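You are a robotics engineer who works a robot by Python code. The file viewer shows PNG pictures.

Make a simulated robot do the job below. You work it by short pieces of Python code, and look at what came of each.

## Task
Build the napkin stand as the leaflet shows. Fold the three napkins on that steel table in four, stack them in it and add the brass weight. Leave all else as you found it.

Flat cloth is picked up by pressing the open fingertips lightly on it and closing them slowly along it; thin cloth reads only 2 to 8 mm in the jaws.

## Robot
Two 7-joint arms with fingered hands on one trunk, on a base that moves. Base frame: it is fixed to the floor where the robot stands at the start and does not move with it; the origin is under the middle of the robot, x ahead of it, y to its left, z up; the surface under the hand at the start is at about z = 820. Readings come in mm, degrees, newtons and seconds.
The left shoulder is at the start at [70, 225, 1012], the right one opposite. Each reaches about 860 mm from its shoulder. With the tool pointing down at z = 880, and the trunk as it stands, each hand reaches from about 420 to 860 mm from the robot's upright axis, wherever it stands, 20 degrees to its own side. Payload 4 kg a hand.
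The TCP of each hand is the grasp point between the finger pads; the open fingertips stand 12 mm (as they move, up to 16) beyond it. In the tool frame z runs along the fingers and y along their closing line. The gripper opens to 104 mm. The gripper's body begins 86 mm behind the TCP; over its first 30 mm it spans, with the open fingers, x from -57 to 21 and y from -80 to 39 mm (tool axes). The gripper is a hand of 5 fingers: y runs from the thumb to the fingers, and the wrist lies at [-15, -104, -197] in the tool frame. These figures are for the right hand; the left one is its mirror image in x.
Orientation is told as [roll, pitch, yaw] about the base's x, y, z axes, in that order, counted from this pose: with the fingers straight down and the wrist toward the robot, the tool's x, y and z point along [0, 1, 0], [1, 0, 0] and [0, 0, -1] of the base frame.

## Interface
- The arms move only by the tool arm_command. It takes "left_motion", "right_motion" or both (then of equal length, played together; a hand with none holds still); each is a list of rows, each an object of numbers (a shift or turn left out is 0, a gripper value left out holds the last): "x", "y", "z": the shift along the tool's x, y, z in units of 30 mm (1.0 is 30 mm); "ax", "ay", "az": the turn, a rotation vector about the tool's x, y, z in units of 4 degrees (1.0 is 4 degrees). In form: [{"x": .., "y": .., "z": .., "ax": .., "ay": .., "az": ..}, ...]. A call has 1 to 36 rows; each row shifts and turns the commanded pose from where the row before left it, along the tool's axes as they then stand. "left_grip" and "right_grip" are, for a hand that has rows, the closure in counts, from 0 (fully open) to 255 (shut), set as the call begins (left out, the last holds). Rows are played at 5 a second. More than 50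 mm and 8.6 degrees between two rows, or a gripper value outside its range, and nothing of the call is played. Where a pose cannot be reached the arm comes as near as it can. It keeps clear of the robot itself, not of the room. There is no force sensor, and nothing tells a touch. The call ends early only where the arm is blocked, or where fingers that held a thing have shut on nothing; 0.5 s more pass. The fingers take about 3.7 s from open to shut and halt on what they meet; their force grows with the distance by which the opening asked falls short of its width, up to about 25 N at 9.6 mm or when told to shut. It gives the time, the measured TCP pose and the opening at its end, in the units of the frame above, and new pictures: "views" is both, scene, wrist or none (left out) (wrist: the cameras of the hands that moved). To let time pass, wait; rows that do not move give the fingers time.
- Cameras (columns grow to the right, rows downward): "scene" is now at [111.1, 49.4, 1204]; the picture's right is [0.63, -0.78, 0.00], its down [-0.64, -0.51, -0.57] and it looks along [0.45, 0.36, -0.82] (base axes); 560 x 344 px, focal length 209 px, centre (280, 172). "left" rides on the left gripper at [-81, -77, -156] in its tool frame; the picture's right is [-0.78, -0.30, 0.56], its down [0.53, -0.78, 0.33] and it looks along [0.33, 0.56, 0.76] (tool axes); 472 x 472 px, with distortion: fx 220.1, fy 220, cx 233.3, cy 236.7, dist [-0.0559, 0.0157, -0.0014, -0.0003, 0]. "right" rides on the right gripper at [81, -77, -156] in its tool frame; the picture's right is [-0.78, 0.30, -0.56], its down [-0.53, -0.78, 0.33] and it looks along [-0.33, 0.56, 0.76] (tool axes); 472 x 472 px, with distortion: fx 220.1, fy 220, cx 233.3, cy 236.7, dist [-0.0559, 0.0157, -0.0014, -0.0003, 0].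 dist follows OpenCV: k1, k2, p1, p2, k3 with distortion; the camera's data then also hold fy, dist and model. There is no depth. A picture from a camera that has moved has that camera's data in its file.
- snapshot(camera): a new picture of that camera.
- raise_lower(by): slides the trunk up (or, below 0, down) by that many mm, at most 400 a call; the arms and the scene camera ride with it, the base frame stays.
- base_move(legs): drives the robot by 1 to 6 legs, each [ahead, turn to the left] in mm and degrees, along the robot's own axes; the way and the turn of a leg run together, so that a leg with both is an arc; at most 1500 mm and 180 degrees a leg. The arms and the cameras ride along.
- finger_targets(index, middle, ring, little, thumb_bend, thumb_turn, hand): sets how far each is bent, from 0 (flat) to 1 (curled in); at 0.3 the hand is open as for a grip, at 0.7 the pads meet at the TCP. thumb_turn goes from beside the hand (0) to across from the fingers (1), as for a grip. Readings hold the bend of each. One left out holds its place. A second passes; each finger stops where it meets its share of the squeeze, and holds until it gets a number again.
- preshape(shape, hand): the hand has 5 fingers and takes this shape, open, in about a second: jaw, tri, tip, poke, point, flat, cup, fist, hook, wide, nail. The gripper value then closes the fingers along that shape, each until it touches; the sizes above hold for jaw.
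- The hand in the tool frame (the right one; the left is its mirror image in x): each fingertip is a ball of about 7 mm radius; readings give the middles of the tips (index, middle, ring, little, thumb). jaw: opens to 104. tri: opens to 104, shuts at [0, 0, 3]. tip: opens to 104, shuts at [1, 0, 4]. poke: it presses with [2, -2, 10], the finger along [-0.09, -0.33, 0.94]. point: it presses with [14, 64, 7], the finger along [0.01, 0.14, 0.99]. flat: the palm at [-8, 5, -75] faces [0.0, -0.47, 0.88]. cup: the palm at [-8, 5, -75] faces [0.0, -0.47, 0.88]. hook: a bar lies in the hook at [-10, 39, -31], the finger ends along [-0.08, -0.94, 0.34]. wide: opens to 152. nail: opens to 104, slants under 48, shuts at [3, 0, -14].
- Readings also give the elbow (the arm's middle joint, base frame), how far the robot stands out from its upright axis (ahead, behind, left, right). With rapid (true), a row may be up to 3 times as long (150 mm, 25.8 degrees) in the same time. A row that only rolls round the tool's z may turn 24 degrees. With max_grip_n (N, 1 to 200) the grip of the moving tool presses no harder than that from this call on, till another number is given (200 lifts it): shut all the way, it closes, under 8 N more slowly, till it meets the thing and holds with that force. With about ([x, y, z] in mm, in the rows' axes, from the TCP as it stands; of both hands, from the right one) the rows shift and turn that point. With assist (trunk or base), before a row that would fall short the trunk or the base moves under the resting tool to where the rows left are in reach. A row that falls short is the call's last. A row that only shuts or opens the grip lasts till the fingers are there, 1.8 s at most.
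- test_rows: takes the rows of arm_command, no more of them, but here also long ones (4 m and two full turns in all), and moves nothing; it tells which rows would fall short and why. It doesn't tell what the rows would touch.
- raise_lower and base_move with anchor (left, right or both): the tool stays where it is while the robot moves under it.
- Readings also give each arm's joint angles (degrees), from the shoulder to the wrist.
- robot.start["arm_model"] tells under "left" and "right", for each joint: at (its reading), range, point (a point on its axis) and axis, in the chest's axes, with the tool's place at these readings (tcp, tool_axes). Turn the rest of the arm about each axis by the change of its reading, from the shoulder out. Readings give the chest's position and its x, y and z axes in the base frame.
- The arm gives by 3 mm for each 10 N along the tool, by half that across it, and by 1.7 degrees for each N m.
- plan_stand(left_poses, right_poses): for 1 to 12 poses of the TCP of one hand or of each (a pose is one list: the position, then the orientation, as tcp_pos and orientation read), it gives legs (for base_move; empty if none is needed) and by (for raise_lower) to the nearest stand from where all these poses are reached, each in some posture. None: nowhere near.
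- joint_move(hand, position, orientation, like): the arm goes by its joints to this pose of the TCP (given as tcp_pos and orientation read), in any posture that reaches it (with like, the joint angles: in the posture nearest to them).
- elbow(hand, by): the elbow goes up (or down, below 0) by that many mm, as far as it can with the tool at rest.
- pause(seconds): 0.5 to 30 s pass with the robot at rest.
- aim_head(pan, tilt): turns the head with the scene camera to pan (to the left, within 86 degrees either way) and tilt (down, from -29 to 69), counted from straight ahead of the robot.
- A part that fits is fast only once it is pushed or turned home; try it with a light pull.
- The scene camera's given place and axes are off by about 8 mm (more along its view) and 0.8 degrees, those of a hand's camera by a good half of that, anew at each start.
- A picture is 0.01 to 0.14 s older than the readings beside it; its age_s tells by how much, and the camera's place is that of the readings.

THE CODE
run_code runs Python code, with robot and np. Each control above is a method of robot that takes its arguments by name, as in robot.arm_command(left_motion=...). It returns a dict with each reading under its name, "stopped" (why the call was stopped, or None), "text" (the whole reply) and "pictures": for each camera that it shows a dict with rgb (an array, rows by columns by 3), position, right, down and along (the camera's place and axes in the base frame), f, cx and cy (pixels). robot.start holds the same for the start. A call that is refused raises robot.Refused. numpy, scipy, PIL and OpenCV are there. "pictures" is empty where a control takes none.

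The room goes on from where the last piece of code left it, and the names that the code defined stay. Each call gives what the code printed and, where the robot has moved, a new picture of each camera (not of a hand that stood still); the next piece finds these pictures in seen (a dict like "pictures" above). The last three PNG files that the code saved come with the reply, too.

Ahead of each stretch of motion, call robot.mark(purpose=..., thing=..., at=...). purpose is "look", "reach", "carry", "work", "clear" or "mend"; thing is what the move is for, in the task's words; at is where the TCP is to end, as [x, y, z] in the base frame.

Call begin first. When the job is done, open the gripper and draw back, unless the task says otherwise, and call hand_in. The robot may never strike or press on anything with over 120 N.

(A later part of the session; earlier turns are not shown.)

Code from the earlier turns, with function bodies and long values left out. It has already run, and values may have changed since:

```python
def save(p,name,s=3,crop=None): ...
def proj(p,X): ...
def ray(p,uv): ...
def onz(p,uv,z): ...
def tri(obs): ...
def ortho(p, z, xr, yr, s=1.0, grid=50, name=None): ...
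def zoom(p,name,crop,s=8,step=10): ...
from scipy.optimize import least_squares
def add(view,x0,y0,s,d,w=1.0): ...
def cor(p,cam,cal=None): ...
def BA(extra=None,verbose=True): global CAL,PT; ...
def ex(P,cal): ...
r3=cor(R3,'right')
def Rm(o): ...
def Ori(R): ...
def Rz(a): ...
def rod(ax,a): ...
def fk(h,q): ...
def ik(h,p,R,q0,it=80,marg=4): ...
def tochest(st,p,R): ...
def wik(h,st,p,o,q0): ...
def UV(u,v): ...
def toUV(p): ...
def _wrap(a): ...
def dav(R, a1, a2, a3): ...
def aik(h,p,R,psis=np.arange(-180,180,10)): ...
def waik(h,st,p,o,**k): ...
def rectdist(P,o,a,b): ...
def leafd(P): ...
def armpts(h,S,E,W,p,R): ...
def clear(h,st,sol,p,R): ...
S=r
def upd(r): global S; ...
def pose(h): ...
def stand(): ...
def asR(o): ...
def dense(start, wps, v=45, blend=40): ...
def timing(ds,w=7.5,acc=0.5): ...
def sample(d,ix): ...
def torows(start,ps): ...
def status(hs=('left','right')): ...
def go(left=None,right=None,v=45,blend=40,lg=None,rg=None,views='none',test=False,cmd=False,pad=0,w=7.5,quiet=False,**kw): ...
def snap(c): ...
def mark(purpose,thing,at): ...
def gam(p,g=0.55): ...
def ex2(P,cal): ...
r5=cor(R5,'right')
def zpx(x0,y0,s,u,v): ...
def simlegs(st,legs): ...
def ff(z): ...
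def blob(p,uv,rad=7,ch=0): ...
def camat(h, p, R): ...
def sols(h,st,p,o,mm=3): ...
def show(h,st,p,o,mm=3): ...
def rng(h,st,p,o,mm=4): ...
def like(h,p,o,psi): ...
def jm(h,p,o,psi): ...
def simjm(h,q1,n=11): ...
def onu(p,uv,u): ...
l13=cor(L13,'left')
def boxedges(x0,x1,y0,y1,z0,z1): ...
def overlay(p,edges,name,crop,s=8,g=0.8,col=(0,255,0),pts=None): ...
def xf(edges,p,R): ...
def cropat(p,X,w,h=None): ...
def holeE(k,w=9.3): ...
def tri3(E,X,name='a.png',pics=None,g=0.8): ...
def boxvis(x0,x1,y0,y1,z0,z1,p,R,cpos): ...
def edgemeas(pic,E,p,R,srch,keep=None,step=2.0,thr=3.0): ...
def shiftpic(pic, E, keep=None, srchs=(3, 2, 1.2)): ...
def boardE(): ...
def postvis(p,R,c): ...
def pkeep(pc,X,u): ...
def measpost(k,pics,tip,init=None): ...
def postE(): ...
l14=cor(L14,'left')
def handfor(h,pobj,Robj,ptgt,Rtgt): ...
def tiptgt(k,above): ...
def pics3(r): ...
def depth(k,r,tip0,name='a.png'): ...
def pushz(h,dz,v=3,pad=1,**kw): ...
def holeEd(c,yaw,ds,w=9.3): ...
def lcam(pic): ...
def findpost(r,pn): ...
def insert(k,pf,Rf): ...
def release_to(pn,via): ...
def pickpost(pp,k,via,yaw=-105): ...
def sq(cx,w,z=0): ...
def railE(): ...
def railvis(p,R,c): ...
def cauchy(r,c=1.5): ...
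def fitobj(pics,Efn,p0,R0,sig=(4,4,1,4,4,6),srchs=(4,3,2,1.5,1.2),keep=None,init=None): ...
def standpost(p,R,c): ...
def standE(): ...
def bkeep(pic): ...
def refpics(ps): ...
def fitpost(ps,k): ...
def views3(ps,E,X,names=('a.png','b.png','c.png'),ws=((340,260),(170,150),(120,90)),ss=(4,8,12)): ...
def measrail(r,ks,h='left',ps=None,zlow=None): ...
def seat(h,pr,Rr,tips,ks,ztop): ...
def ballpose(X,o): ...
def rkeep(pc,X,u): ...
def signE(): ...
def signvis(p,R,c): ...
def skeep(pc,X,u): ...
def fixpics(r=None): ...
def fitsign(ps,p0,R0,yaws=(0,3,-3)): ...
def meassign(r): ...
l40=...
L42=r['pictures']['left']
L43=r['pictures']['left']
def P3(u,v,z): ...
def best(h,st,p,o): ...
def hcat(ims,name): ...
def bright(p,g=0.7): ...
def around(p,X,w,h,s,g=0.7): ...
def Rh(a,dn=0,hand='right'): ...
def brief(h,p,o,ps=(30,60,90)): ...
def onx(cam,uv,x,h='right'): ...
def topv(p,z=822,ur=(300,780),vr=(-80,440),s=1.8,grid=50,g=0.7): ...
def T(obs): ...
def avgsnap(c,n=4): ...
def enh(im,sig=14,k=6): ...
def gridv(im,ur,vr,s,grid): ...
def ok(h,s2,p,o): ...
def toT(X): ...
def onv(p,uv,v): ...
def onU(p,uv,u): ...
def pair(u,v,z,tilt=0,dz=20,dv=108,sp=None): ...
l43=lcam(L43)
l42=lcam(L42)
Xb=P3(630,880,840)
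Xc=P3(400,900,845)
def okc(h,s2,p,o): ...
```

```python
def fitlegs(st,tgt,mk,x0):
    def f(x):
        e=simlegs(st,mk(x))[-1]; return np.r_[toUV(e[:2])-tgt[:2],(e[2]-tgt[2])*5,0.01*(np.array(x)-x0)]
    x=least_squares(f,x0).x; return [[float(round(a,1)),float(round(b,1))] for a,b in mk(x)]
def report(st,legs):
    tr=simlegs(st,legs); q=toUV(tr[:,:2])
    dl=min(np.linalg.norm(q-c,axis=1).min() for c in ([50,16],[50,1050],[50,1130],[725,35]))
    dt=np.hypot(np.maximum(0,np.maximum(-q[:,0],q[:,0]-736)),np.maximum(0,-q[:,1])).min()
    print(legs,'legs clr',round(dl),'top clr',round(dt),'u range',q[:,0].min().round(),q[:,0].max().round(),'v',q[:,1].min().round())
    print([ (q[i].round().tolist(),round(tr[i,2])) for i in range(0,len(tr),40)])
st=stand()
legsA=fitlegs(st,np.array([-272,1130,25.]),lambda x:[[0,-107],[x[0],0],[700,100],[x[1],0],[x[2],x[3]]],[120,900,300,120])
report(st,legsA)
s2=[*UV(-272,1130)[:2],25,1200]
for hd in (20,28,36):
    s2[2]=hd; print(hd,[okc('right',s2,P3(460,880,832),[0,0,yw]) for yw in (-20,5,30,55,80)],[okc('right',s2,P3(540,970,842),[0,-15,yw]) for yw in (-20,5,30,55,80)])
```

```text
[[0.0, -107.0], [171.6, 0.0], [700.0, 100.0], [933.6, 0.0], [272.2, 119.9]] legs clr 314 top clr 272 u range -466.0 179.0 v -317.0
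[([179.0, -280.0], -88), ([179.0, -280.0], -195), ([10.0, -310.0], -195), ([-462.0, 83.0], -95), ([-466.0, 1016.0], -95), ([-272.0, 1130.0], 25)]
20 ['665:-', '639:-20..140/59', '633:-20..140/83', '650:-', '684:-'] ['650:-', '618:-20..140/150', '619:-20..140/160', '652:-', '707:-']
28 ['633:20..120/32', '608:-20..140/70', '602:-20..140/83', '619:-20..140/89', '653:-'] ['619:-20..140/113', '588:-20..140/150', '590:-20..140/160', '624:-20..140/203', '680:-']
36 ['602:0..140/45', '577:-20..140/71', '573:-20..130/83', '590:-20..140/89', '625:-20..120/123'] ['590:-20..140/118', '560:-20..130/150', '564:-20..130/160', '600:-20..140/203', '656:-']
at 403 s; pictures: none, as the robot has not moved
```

```python
def body(a,l,z):
    s=stand(); return np.array([s[0],s[1],0])+Rz(s[2])@np.array([a,l,0.])+[0,0,z]
hd=stand()[2]
mark('reach','cream napkin',P3(462,878,832))
r=go(left=[(P3(120,200,1095),[0,0,-170]),(body(380,220,1095),[0,-10,hd-30])],right=[(P3(70,110,1090),[0,-8,-15]),(body(420,-170,1095),[0,-12,hd+20])],v=40,lg=170,rg=185)
if r:
    legsA=fitlegs(stand(),np.array([-272,1130,33.]),lambda x:[[0,-107],[x[0],0],[700,100],[x[1],0],[x[2],x[3]]],[170,930,280,128])
    report(stand(),legsA)
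    r=upd(robot.base_move(legs=legsA)); print(r['stopped'],r['text'][:300]); status(); print(toUV(stand()[:2]))
```

```text
rows 12 TEST: left hand would fall short: row 10, 11, 12 (row 10: joint 4 at its end (1 is at the shoulder); short by 8.0 mm and 1.0 degrees; the last pose is in reach with the trunk moved by 100.0 mm; with assist the robot looks for a place from which the rows are in reach)
right hand would fall short: row 10, 11 (row 10: joint 4 at its end (1 is at the shoulder); short by 4.0 mm and 6.0 degrees; the last pose is in reach with the trunk moved by 50.0 mm; with assist the robot looks for a place from which the rows are in reach)
left fingertips at the last pose, as now bent (base frame): [[701.0, 474.0, 1094
at 403 s; pictures: scene
```

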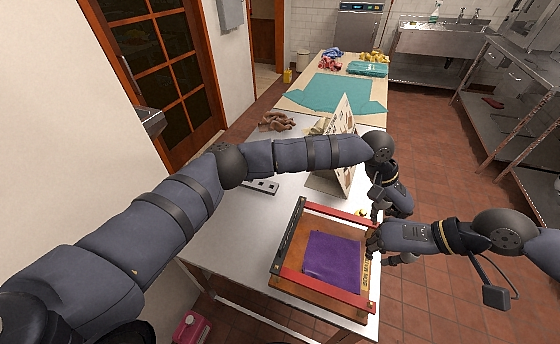

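```python
r=go(left=[(P3(130,210,1110),[0,0,-168]),(body(490,220,1135),[0,-10,hd-30])],right=[(P3(70,130,1100),[0,-8,-15]),(body(500,-190,1135),[0,-10,hd+20])],v=40,lg=170,rg=185)
if r:
    legsA=fitlegs(stand(),np.array([-272,1130,33.]),lambda x:[[0,-107],[x[0],0],[700,100],[x[1],0],[x[2],x[3]]],[170,930,280,128])
    report(stand(),legsA); print(S['stands out'])
    r=upd(robot.base_move(legs=legsA)); print(r['stopped'],r['text'][:200]); status(); print(toUV(stand()[:2]))
```

```text
left [713.1, 378.1, 1135.4] [0.0, -10.0, -118.0] w 33.5 q [ 74.  74. -70. 128.  68. -54.  29.] E [1018.0, 701.0, 1278.0]
right [304.9, 352.0, 1134.8] [0.1, -10.2, -67.6] w 29.4 q [ 83.  66. -80. 130.  55. -61.  51.] E [-35.0, 619.0, 1286.0]
stand [ 475.3  858.1  -87.9 1301.3] t 406.1 stopped None
  err left [-0.1  1.3  0.4] [-0.   0.  -0.1]
  err right [ 1.   0.4 -0.2] [-0.1 -0.2  0.3]
[[0.0, -107.0], [178.3, 0.0], [700.0, 100.0], [948.9, 0.0], [278.2, 127.9]] legs clr 314 top clr 272 u range -473.0 179.0 v -318.0
[([179.0, -279.0], -88), ([179.0, -279.0], -195), ([4.0, -311.0], -195), ([-468.0, 82.0], -95), ([-473.0, 1031.0], -95), ([-272.0, 1130.0], 33)]
[540.0, 270.0, 610.0, 590.0]
stopped in leg 2: the robot was blocked (the scanner: something stands in the base's way); the commanded pose is now the measured one clock: 414.1
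left_tcp_pos: [-95.4, 772.0, 1135.2]
left_orientation: [0.0, -10.0, 136.0]
left_gripper_width: 33.5
left_shape: tip
left_bend: [0.56, 0.93, 0.95, 0.96, 0.58, 1.0]
left_fingertips: [[0.3, 
left [-95.4, 772.0, 1135.2] [0.0, -10.0, 136.0] w 33.5 q [ 74.  74. -70. 128.  68. -54.  29.] E [131.0, 390.0, 1278.0]
right [-9.1, 1171.9, 1135.2] [0.2, -10.2, -173.6] w 29.4 q [ 83.  66. -80. 130.  55. -61.  51.] E [341.0, 1426.0, 1286.0]
stand [ 431.2  869.2  166.2 1301.3] t 414.1 stopped stopped in leg 2: the robot was blocked (the scanner: something stands in the base's way); the commanded pose is now the measured one
[ 134.62 -286.92]
at 414 s; pictures: scene, right, left
```

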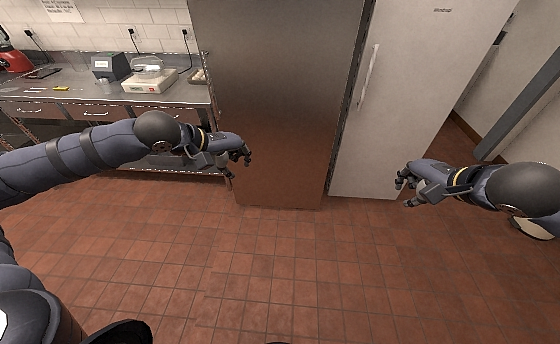

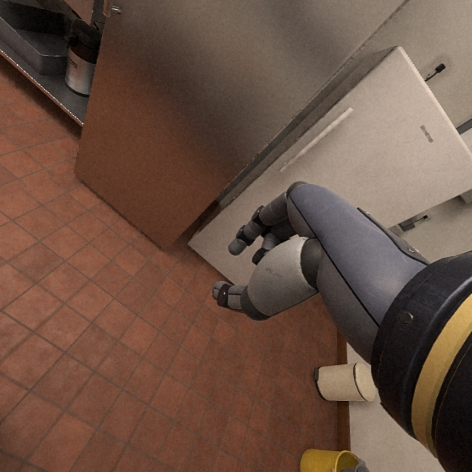

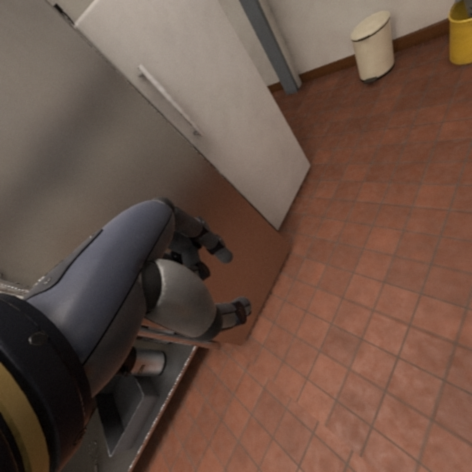

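```python
legsA=fitlegs(stand(),np.array([-285,1130,33.-360+360]),lambda x:[[0,-25],[850,124],[x[0],0],[x[1],x[2]]],[1000,280,128]) if False else None
st=stand().copy(); st[2]-=360
legsA=fitlegs(st,np.array([-285,1130,33.]),lambda x:[[0,-25],[850,124],[x[0],0],[x[1],x[2]]],[1000,280,128])
report(st,legsA)
r=upd(robot.base_move(legs=legsA)); print(r['stopped']); status(); print(toUV(stand()[:2]))
```

```text
[[0.0, -25.0], [850.0, 124.0], [995.9, 0.0], [272.2, 127.8]] legs clr 315 top clr 285 u range -482.0 135.0 v -355.0
[([135.0, -287.0], -194), ([135.0, -287.0], -219), ([-479.0, 37.0], -95), ([-482.0, 1033.0], -95), ([-285.0, 1130.0], 33)]
stopped in leg 2: the robot was blocked (the scanner: something stands in an arm's way); the commanded pose is now the measured one
left [-218.9, 237.4, 1135.1] [0.0, -10.0, -151.6] w 33.5 q [ 74.  74. -70. 128.  68. -54.  29.] E [214.0, 338.0, 1278.0]
right [-574.0, 440.9, 1135.2] [0.2, -10.2, -101.2] w 29.4 q [ 82.  66. -80. 130.  55. -61.  51.] E [-710.0, 852.0, 1285.0]
stand [-152.1  768.7 -121.4 1301.3] t 424.3 stopped stopped in leg 2: the robot was blocked (the scanner: something stands in an arm's way); the commanded pose is now the measured one
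[-438.74 -139.96]
at 424 s; pictures: scene, right, left
```

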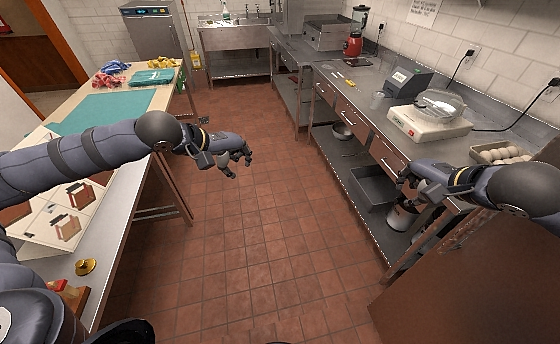

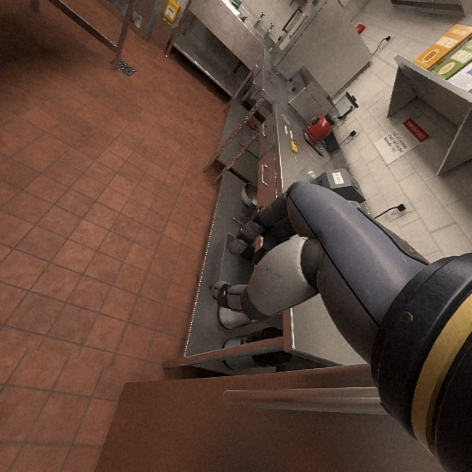

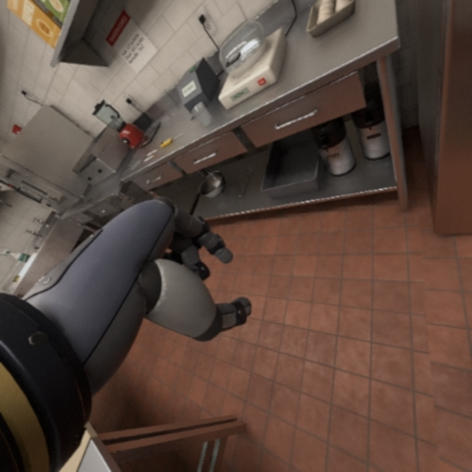

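```python
r=upd(robot.elbow(hand='right',by=-250)); status(['right']); print(S['stands out'])
st=stand().copy()
legsA=fitlegs(st,np.array([-285,1130,33.]),lambda x:[[130,26.8],[x[0],0],[x[1],x[2]]],[1000,280,128])
report(st,legsA)
r=upd(robot.base_move(legs=legsA)); print(r['stopped']); status(); print(toUV(stand()[:2]))
```

```text
right [-574.1, 441.1, 1134.9] [0.3, -10.2, -101.2] w 29.4 q [  30.   17.   -4.  130.   32. -108.    6.] E [-554.0, 728.0, 1038.0]
stand [-152.   768.7 -121.4 1301. ] t 426.9 stopped None
[540.0, 270.0, 610.0, 380.0]
[[130.0, 26.8], [1054.3, 0.0], [254.0, 127.6]] legs clr 335 top clr 285 u range -469.0 -285.0 v -140.0
[([-439.0, -140.0], -121), ([-469.0, -15.0], -95), ([-469.0, 1040.0], -95), ([-285.0, 1130.0], 33)]
None
left [217.7, -83.5, 1135.3] [0.0, -10.0, -0.7] w 33.5 q [ 74.  74. -70. 128.  68. -54.  29.] E [-209.0, 39.0, 1277.0]
right [429.0, -433.7, 1135.2] [0.2, -10.2, 49.7] w 29.4 q [  30.   17.   -4.  130.   32. -108.    6.] E [273.0, -675.0, 1038.0]
stand [ -98.9 -515.4   29.5 1301. ] t 438.7 stopped None
[-282.73 1135.73]
at 439 s; pictures: scene, right, left
```

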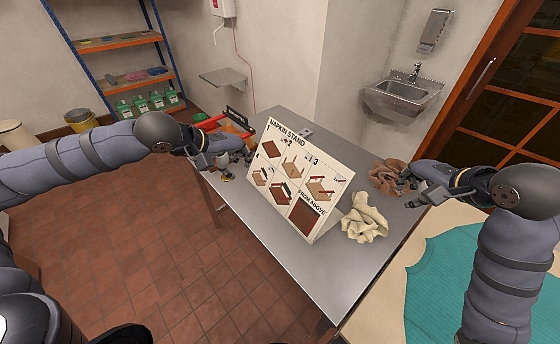

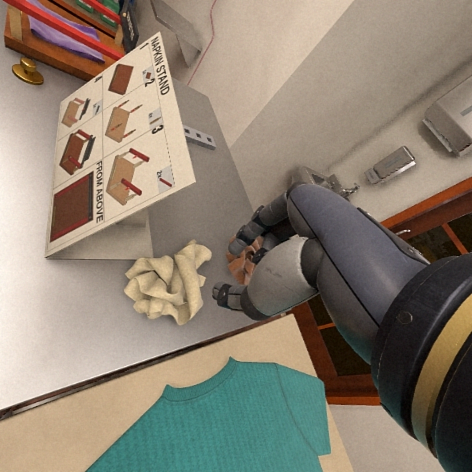

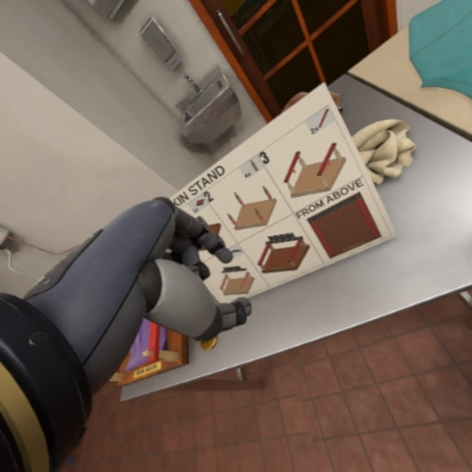

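```python
Ra=cor(avgsnap('right',4),'right'); Ha=cor(avgsnap('scene',4),'scene'); R50=Ra; H50=Ha
hcat([zoom(bright(Ra,1.2),None,(115,228,225,335),9,10)],'a.png')
hcat([topv(Ra,825,(200,600),(780,1090),2.2,20,1.1),zoom(bright(Ha,1.0),None,(335,150,425,250),7,10)],'b.png')
print(toT(Ra['position']))
```

```text
[ 109.47 1055.5  1269.69]
at 439 s; pictures: a.png, b.png
```

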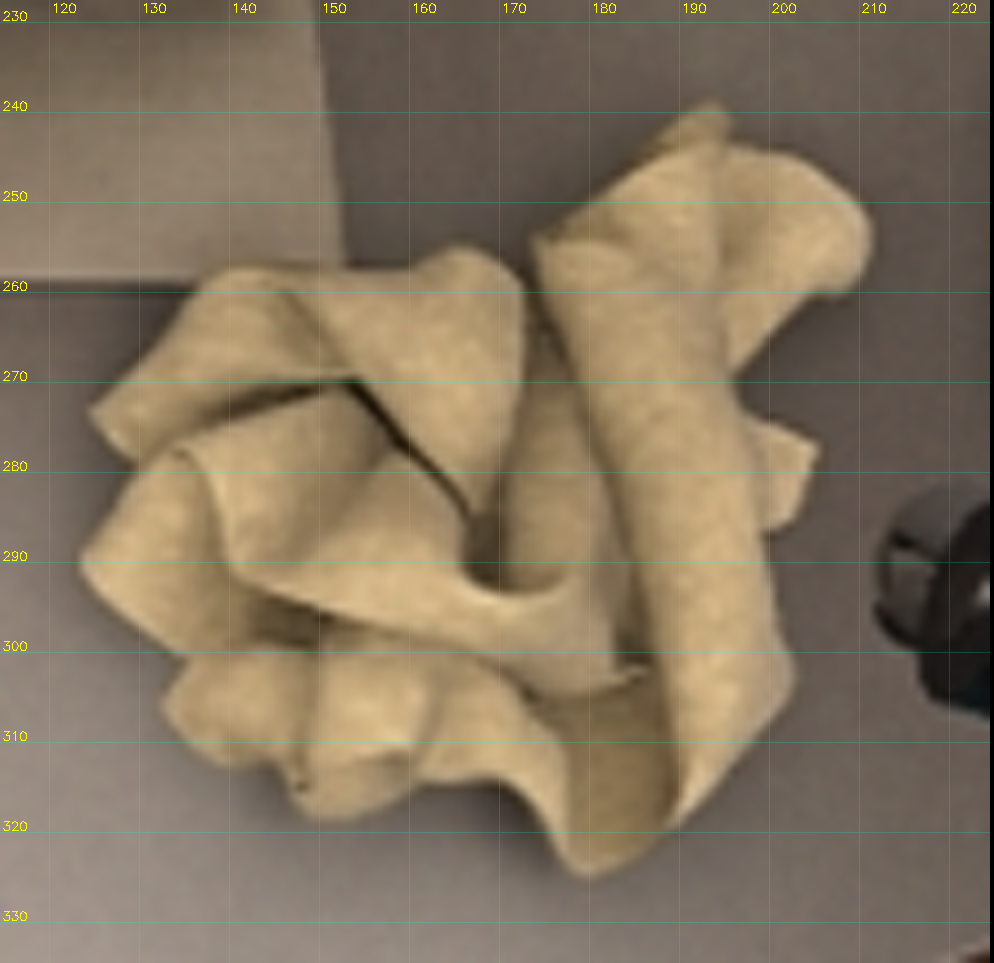

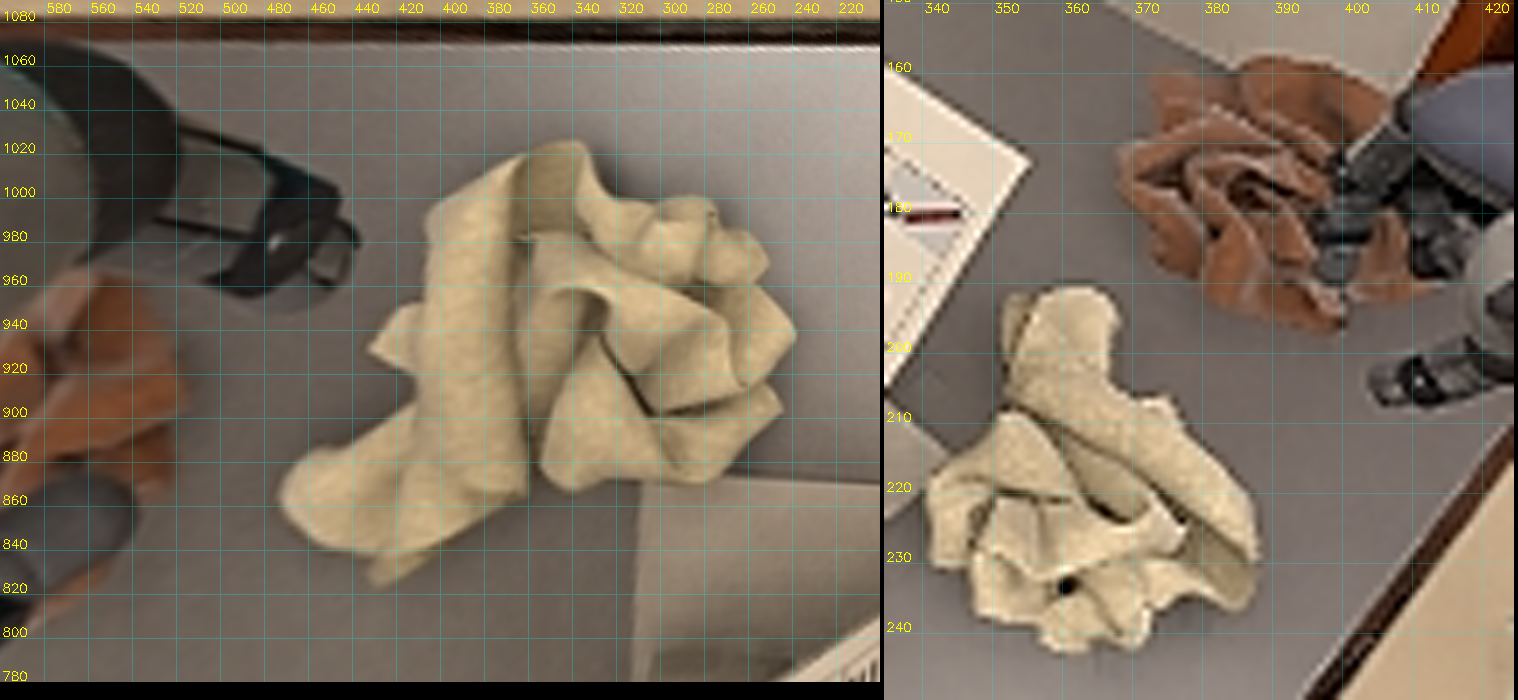

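```python
mark('reach','brown napkin corner',P3(540,975,842))
r=upd(robot.raise_lower(by=-80))
r=go(right=[(P3(360,1060,1020),[0,-15,35]),(P3(500,1050,935),[0,-15,20])],v=40,pad=1,views='both')
if r:
    Ra=cor(avgsnap('right',4),'right'); Ha=cor(avgsnap('scene',4),'scene'); R51=Ra; H51=Ha; print(toT(Ra['position']))
    hcat([around(Ra,P3(580,930,840),150,150,6,0.8)],'a.png')
    hcat([around(Ra,P3(360,930,840),230,230,4,1.1)],'b.png')
```

```text
right [689.0, -492.9, 934.4] [0.0, -14.7, 20.0] w 29.4 q [ 34.  20.  -1.  82.  13. -65.   7.] E [295.0, -684.0, 977.0]
stand [ -99.2 -515.6   29.5 1221.2] t 443.0 stopped None
  err right [ 0.8 -0.2 -0.6] [-0.1  0.3  0. ]
[ 358.67 1028.76 1059.82]
at 443 s; pictures: scene, right, left, a.png, b.png
```

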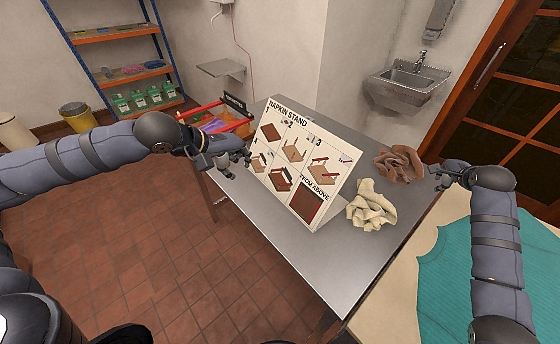

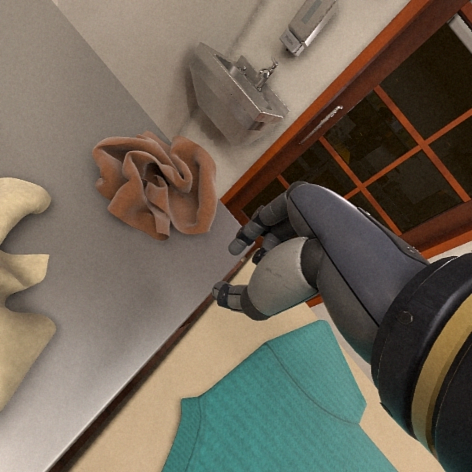

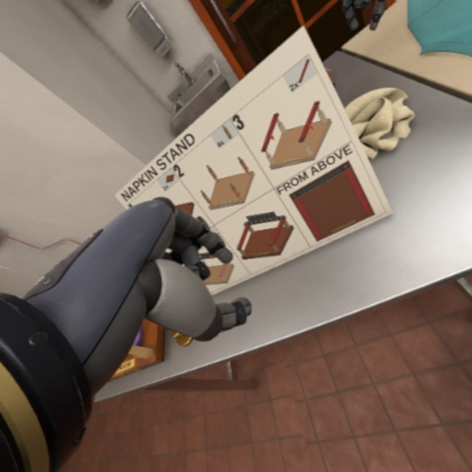

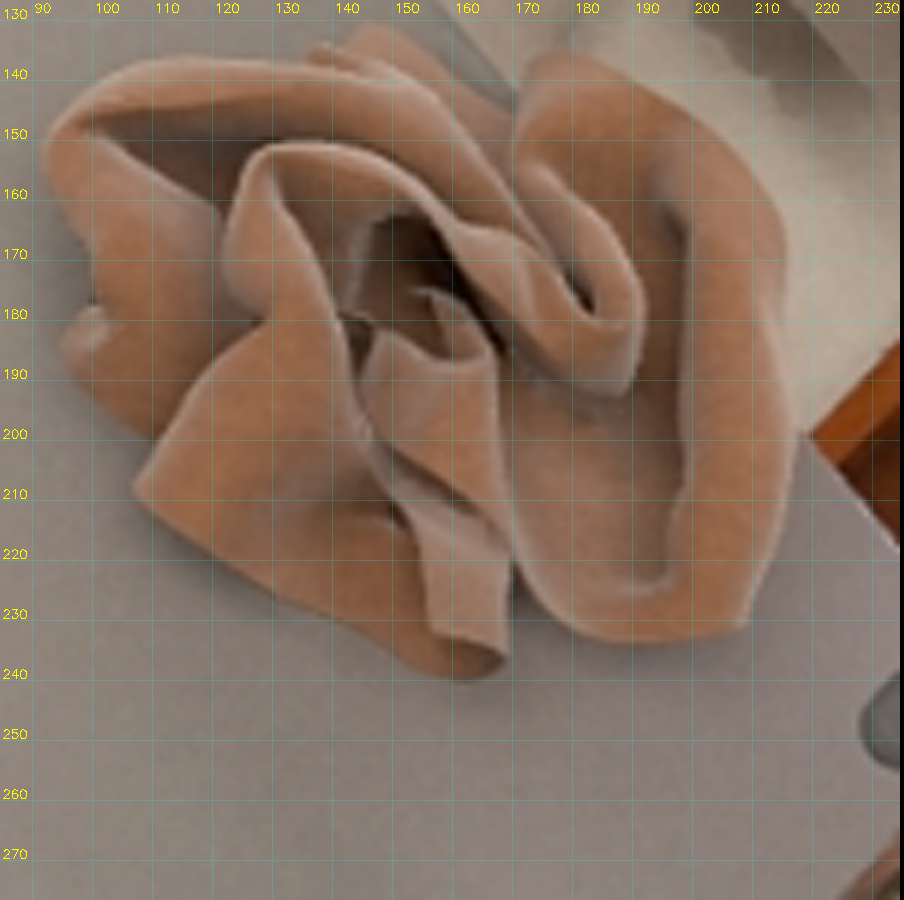

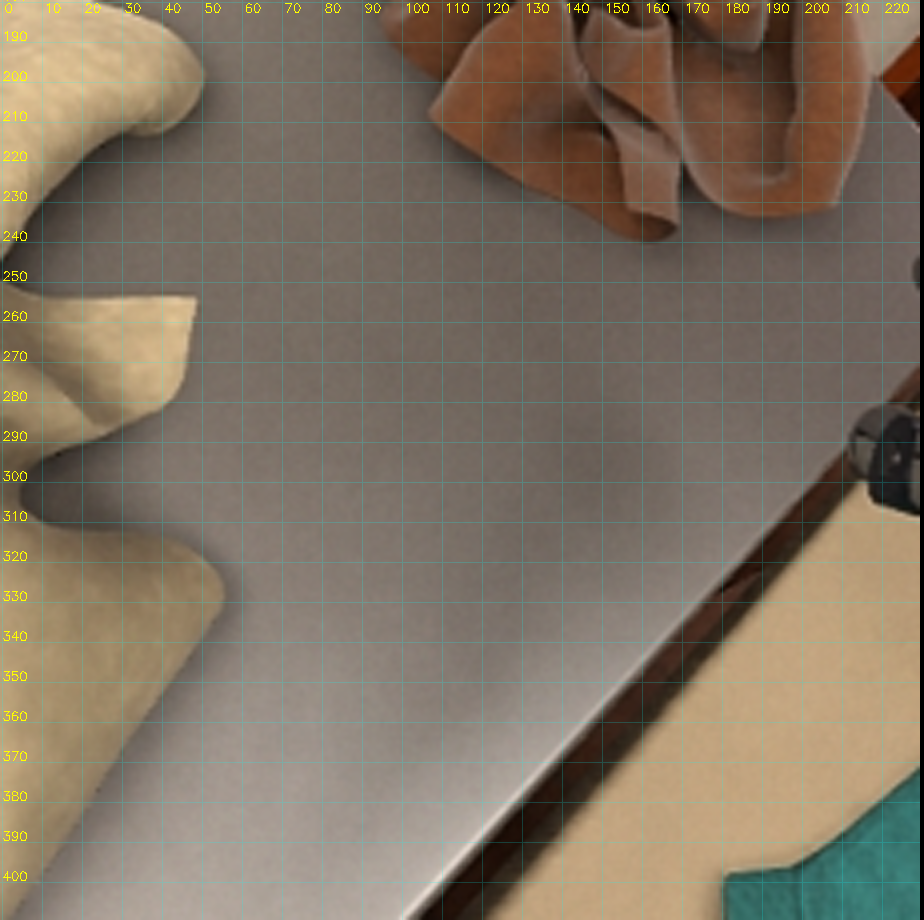

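```python
T([(l40,(277,35)),(l14,(201.5,96)),(R51,(156.5,232))]); T([(l43,(285,24)),(R51,(156.5,232))]); T([(l43,(277,35)),(R51,(154,216))]); T([(l43,(277,35)),(R51,(151,212))])
T([(l43,(296,51)),(R51,(107,208))])
T([(R50,(205.5,277.5)),(R51,(48,254))]); T([(R50,(205.5,277.5)),(R51,(48,254)),(l40,(338.5,36.5))])
hcat([around(H51,P3(560,950,840),50,50,16,0.7)],'a.png')
hcat([zoom(bright(R51,0.7),None,(135,195,185,250),16,5)],'b.png')
```

```text
u,v,z [532.7 968.3] 849.0 [[-1.51, -1.24], [1.13, 0.37], [0.08, 0.31]]
u,v,z [534.1 967.5] 847.8 [[0.07, 0.02], [0.08, -0.05]]
u,v,z [544.8 948.3] 849.3 [[-0.52, -0.17], [-0.58, 0.4]]
u,v,z [542.8 943. ] 852.0 [[-0.56, -0.18], [-0.61, 0.42]]
u,v,z [512.  910.4] 835.1 [[0.75, 0.13], [0.88, -0.51]]
u,v,z [437.9 929.8] 818.6 [[0.07, -0.28], [0.13, 0.74]]
u,v,z [437.2 929.9] 819.0 [[-0.05, -0.25], [-0.49, 0.96], [-0.55, 0.01]]
at 443 s; pictures: a.png, b.png
```

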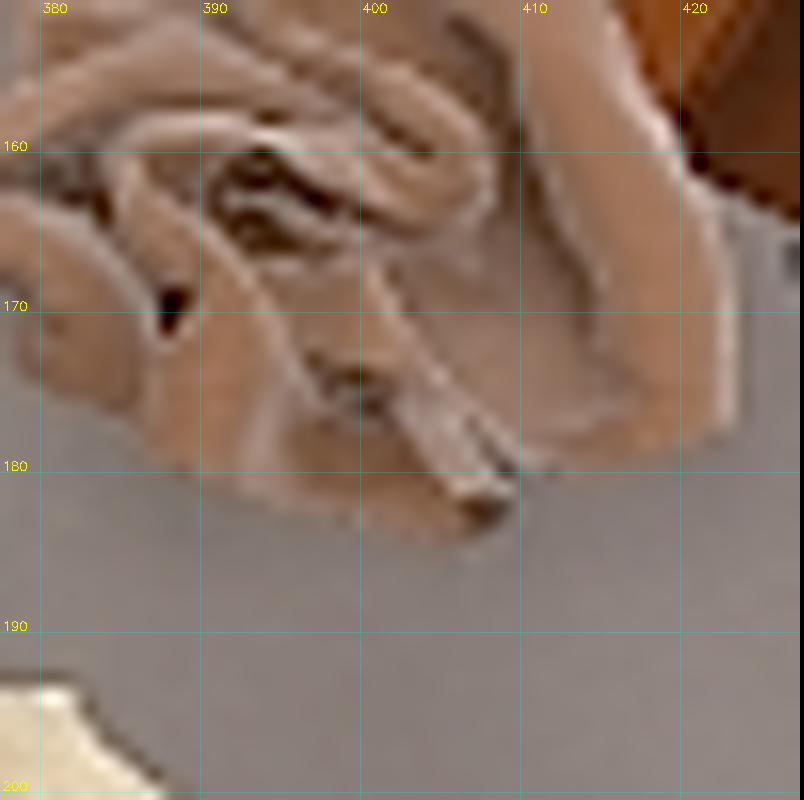

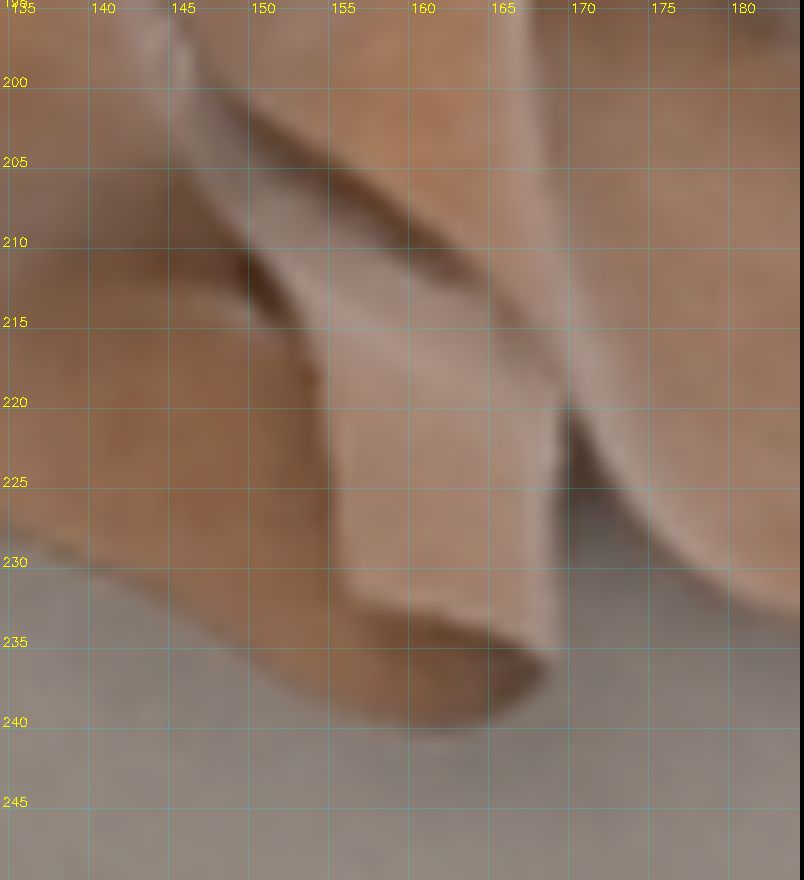

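```python
o=[0,-35,8]; R=Rm(o); p=P3(545,963,844)-3.5*R[:,2]
r=go(right=[(p-R[:,2]*60+[0,0,10],o,25),(p-R[:,2]*25,o,12),(p,o,8)],blend=12,rg=203,pad=1,views='both',cmd=True)
if r:
    Ra=cor(avgsnap('right',3),'right'); Ha=cor(avgsnap('scene',3),'scene'); print(S['right_fingertips'])
    hcat([zoom(bright(Ra,0.7),None,(180,220,280,320),8,10),around(Ha,p,50,50,12,0.7)],'a.png')
```

```text
right [739.1, -409.4, 845.9] [0.0, -34.9, 8.2] w 19.7 q [ 37.  10. -13.  53. -38. -30.  58.] E [283.0, -619.0, 973.0]
stand [ -99.1 -515.5   29.5 1220.9] t 445.8 stopped None
  err right [ 1.1  0.5 -1. ] [-0.   0.1  0.2]
[[0.2, 17.0, 4.0], [-9.5, -3.3, -47.4], [-25.9, -6.7, -54.4], [-36.4, -8.4, -62.4], [0.0, -19.3, 3.0]]
at 446 s; pictures: scene, right, a.png
```

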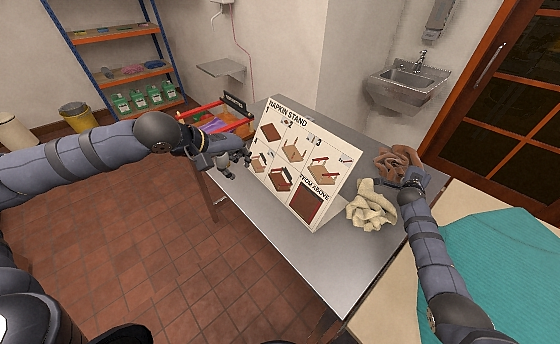

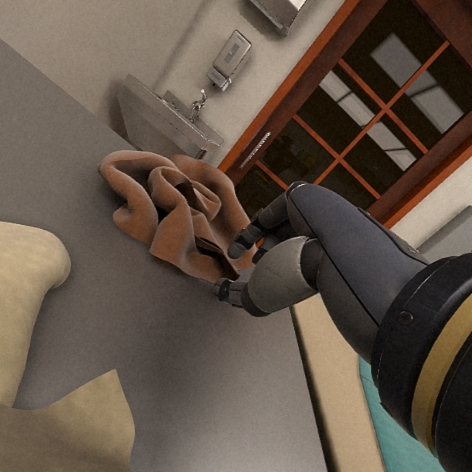

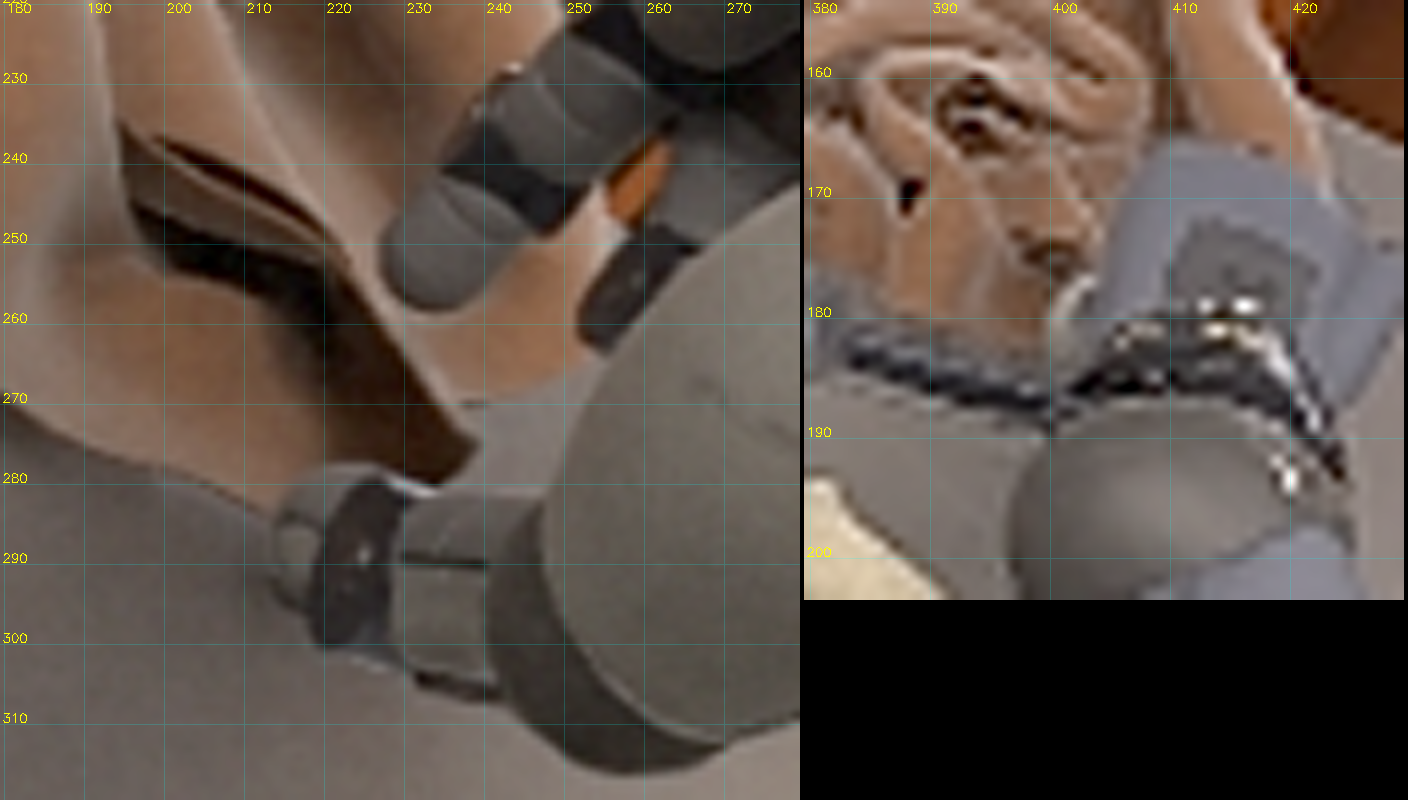

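```python
r=upd(robot.arm_command(right_motion=[{'x':0}]*6,right_grip=255,max_grip_n=7.5))
mark('carry','brown napkin',P3(540,980,1360))
r=go(right=[(P3(543,964,900),[0,-35,8],15)],views='wrist',cmd=True,quiet=True)
Ra=cor(r['pictures']['right'],'right')
hcat([zoom(bright(Ra,0.7),None,(130,190,290,350),5,20)],'a.png')
```

```text
at 450 s; pictures: scene, right, a.png
```

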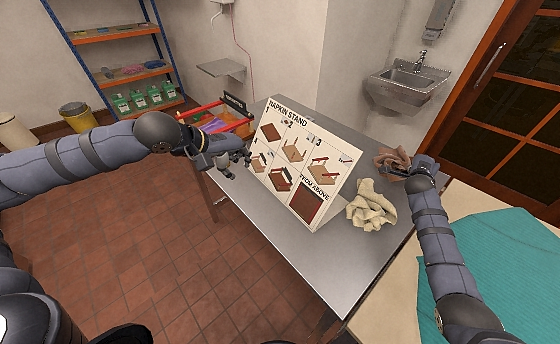

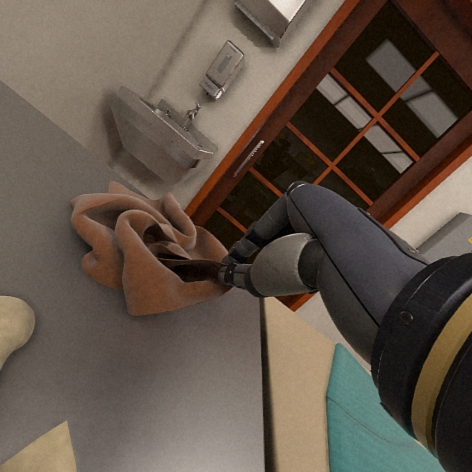

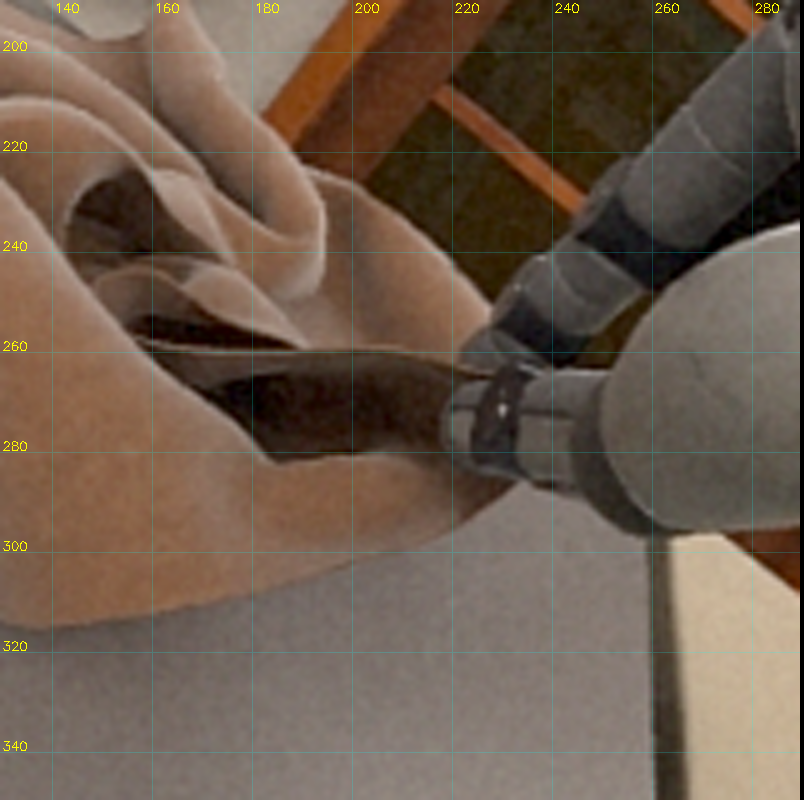

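```python
r=go(right=[(P3(555,960,1100),[0,-30,12]),(P3(530,975,1290),[0,-28,22])],v=40,cmd=True)
if r:
    r=upd(robot.raise_lower(by=80))
    r=go(right=[(P3(400,1010,1400),[0,-25,35]),(body(520,-190,1400),[0,-22,48])],v=35,pad=3,views='both')
    r=upd(robot.aim_head(pan=-15,tilt=45))
    Ha=cor(r['pictures']['scene'],'scene'); Ra=cor(snap('right'),'right'); print(toT(pose('right')[0]))
    save(bright(Ha,0.8),'a.png',2)
```

```text
right [725.7, -420.0, 1289.6] [-0.1, -28.1, 22.2] w 0.0 q [ 78.  19. -12.  68.  14. -79.   8.] E [393.0, -612.0, 1176.0]
stand [ -99.1 -515.6   29.5 1220.8] t 453.0 stopped None
  err right [ 1.6  0.4 -0.4] [-0.  -0.1  0.2]
right [446.4, -424.8, 1402.1] [-0.1, -22.0, 48.0] w 0.0 q [  80.   34.  -20.  114.   58. -109.   30.] E [401.0, -694.0, 1271.0]
stand [ -99.3 -515.5   29.5 1299.9] t 458.2 stopped None
  err right [-0.9 -0.1  2.1] [-0.1 -0.1 -0. ]
[ 253.83 1001.47 1401.9 ]
at 461 s; pictures: scene, right, left, a.png
```

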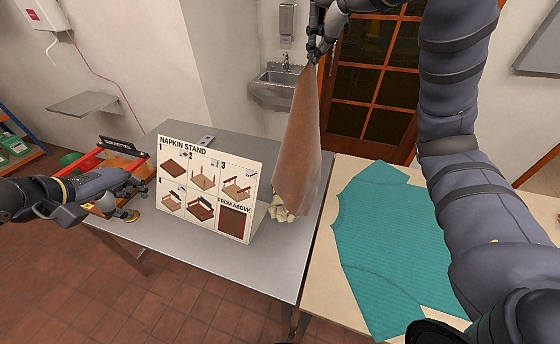

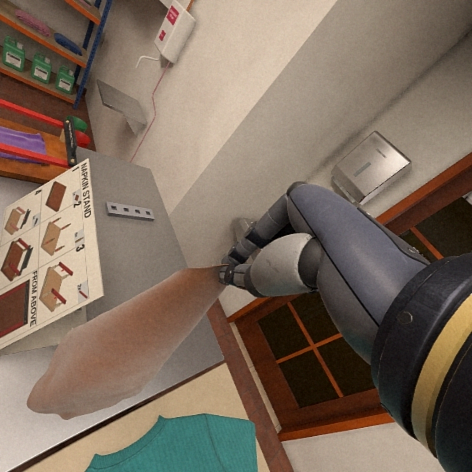

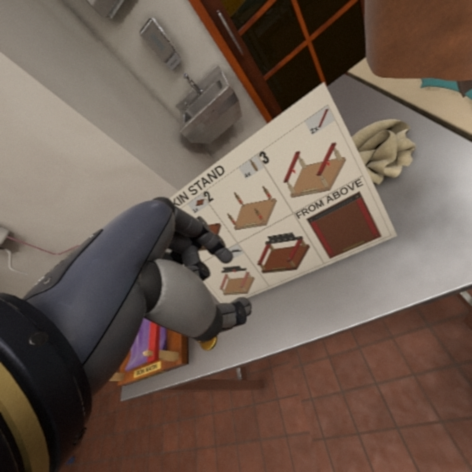

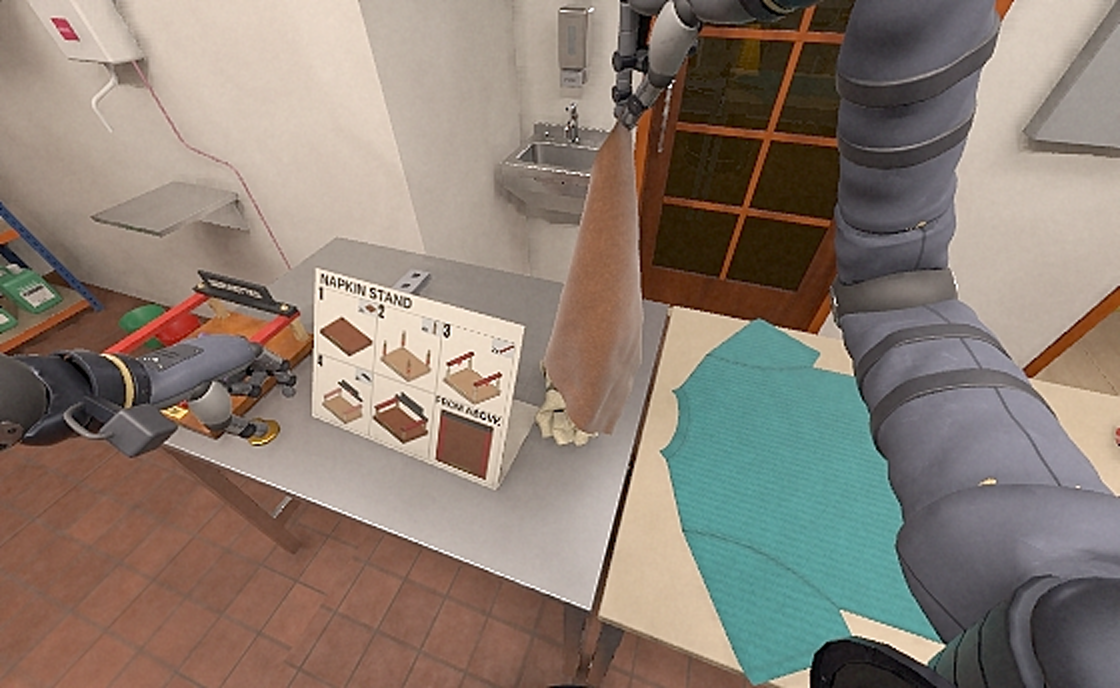

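```python
r=upd(robot.elbow(hand='left',by=-230)); print(S['stands out'],S['left_elbow'])
st=stand().copy()
legsB=fitlegs(st,np.array([190,-305,-43.]),lambda x:[[-230,15],[0,40.9],[x[0],0],[690,-90],[x[1],0],[x[2],x[3]]],[1100,100,150,-38])
report(st,legsB)
def handtrack(st,legs,h):
    rel=Rz(-st[2])@(pose(h)[0]-[st[0],st[1],0]); tr=simlegs(st,legs)
    return toUV(np.array([(np.array([x,y,0])+Rz(a)@rel)[:2] for x,y,a in tr]))
print(handtrack(st,legsB,'right')[::12].round().tolist())
```

```text
[550.0, 270.0, 440.0, 480.0] [-88.0, -79.0, 1051.0]
[[-230.0, 15.0], [0.0, 40.9], [1192.0, 0.0], [690.0, -90.0], [96.4, 0.0], [116.9, -38.4]] legs clr 332 top clr 282 u range -454.0 190.0 v -343.0
[([-282.0, 1136.0], 30), ([-454.0, 1289.0], 45), ([-454.0, 1289.0], 85), ([-454.0, 97.0], 85), ([-15.0, -343.0], -5), ([82.0, -343.0], -5), ([190.0, -305.0], -43)]
[[255.0, 1002.0], [187.0, 1001.0], [119.0, 1006.0], [52.0, 1015.0], [-13.0, 954.0], [-94.0, 868.0], [-192.0, 801.0], [-264.0, 650.0], [-264.0, 292.0], [-264.0, -66.0], [-264.0, -423.0], [-1.0, -480.0], [259.0, -411.0], [460.0, -231.0], [524.0, -153.0], [553.0, -153.0], [582.0, -153.0], [599.0, -118.0], [579.0, -16.0], [539.0, 80.0], [480.0, 167.0]]
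at 464 s; pictures: scene
```

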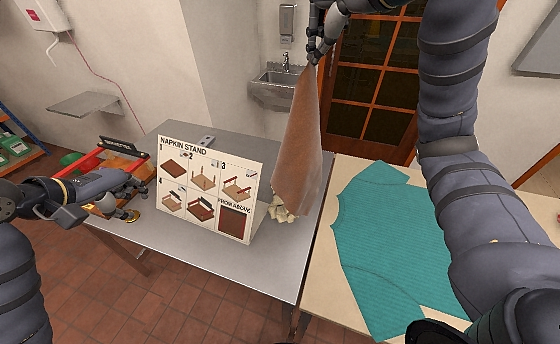

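```python
mark('carry','brown napkin',P3(480,160,1400))
legsB=fitlegs(st,np.array([185,-322,-43.]),lambda x:[[-230,15],[0,40.9],[x[0],0],[690,-90],[x[1],0],[x[2],x[3]]],[1200,100,117,-38])
report(st,legsB)
r=upd(robot.base_move(legs=legsB)); print(r['stopped']); status(); print(toUV(stand()[:2]),toT(pose('right')[0]))
```

```text
[[-230.0, 15.0], [0.0, 40.9], [1207.2, 0.0], [690.0, -90.0], [96.5, 0.0], [111.4, -38.4]] legs clr 332 top clr 282 u range -454.0 185.0 v -358.0
[([-282.0, 1136.0], 30), ([-454.0, 1289.0], 45), ([-454.0, 1289.0], 85), ([-454.0, 81.0], 85), ([-15.0, -358.0], -5), ([82.0, -358.0], -5), ([185.0, -322.0], -43)]
None
left [1001.8, 731.5, 1135.1] [0.2, -10.0, -72.6] w 33.5 q [  28.   27.    2.  128.   49. -102.    0.] E [912.0, 1025.0, 1051.0]
right [748.9, 407.5, 1401.7] [-0.1, -21.9, -24.0] w 0.0 q [  80.   34.  -20.  114.   58. -109.   30.] E [478.0, 368.0, 1272.0]
stand [ 493.1  898.4  -42.4 1301.6] t 480.1 stopped None
[ 193.98 -320.99] [ 488.33  147.81 1401.7 ]
at 481 s; pictures: scene, right, left
```

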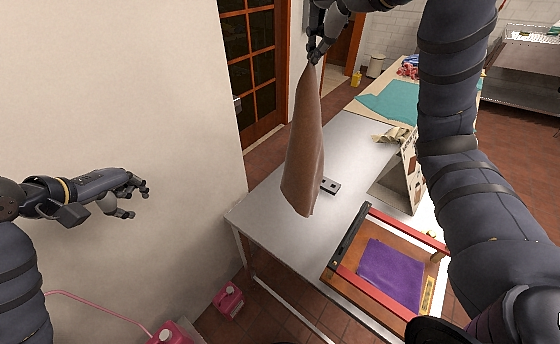

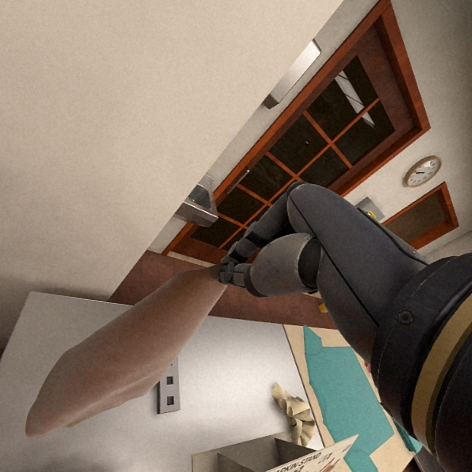

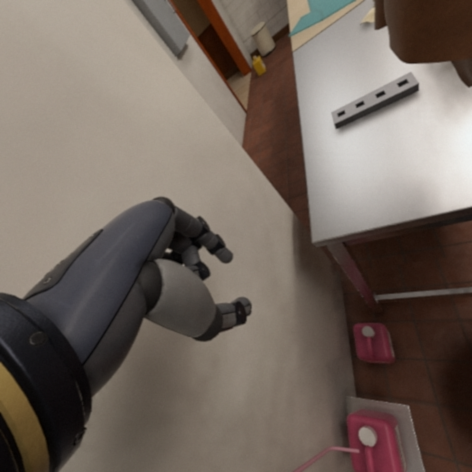

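```python
mark('reach','second corner of the brown napkin',P3(700,60,1100))
r=go(left=[(P3(700,55,1110),[0,-15,-112])],v=35)
if r:
    r=upd(robot.base_move(legs=[[38,-37]],anchor='both')); print(r['stopped']); 
    r=upd(robot.aim_head(pan=14,tilt=45)); status(); print(toUV(stand()[:2]),toUV(np.array(S['left_elbow'][:2])))
    pics=fixpics(); Lc,Rc,Hc=pics
    c=pose('right')[0]-[0,0,340]
    hcat([around(Hc,c,80,110,8),around(Lc,c,200,260,3)],'a.png')
```

```text
left [966.3, 483.6, 1110.4] [-0.1, -14.9, -111.9] w 33.5 q [ 55.  13. -30.  77.  68. -78. -34.] E [943.0, 878.0, 1131.0]
stand [ 492.8  899.2  -42.4 1301.3] t 484.1 stopped None
  err left [-1.   0.6  0.4] [0.1 0.1 0.1]
None
left [974.1, 491.3, 1110.2] [-0.1, -15.0, -111.0] w 33.5 q [ -1.  50.  27. 117.  80. -78. -21.] E [1004.0, 881.0, 1098.0]
right [757.0, 412.3, 1401.9] [-0.1, -21.9, -23.2] w 0.0 q [ 88.  -4. -38.  92.  56. -89.  22.] E [404.0, 438.0, 1302.0]
stand [ 511.5  866.6  -78.5 1301.3] t 492.0 stopped None
[ 214.87 -290.77] [ 704.63 -344.62]
at 492 s; pictures: scene, right, left, a.png
```

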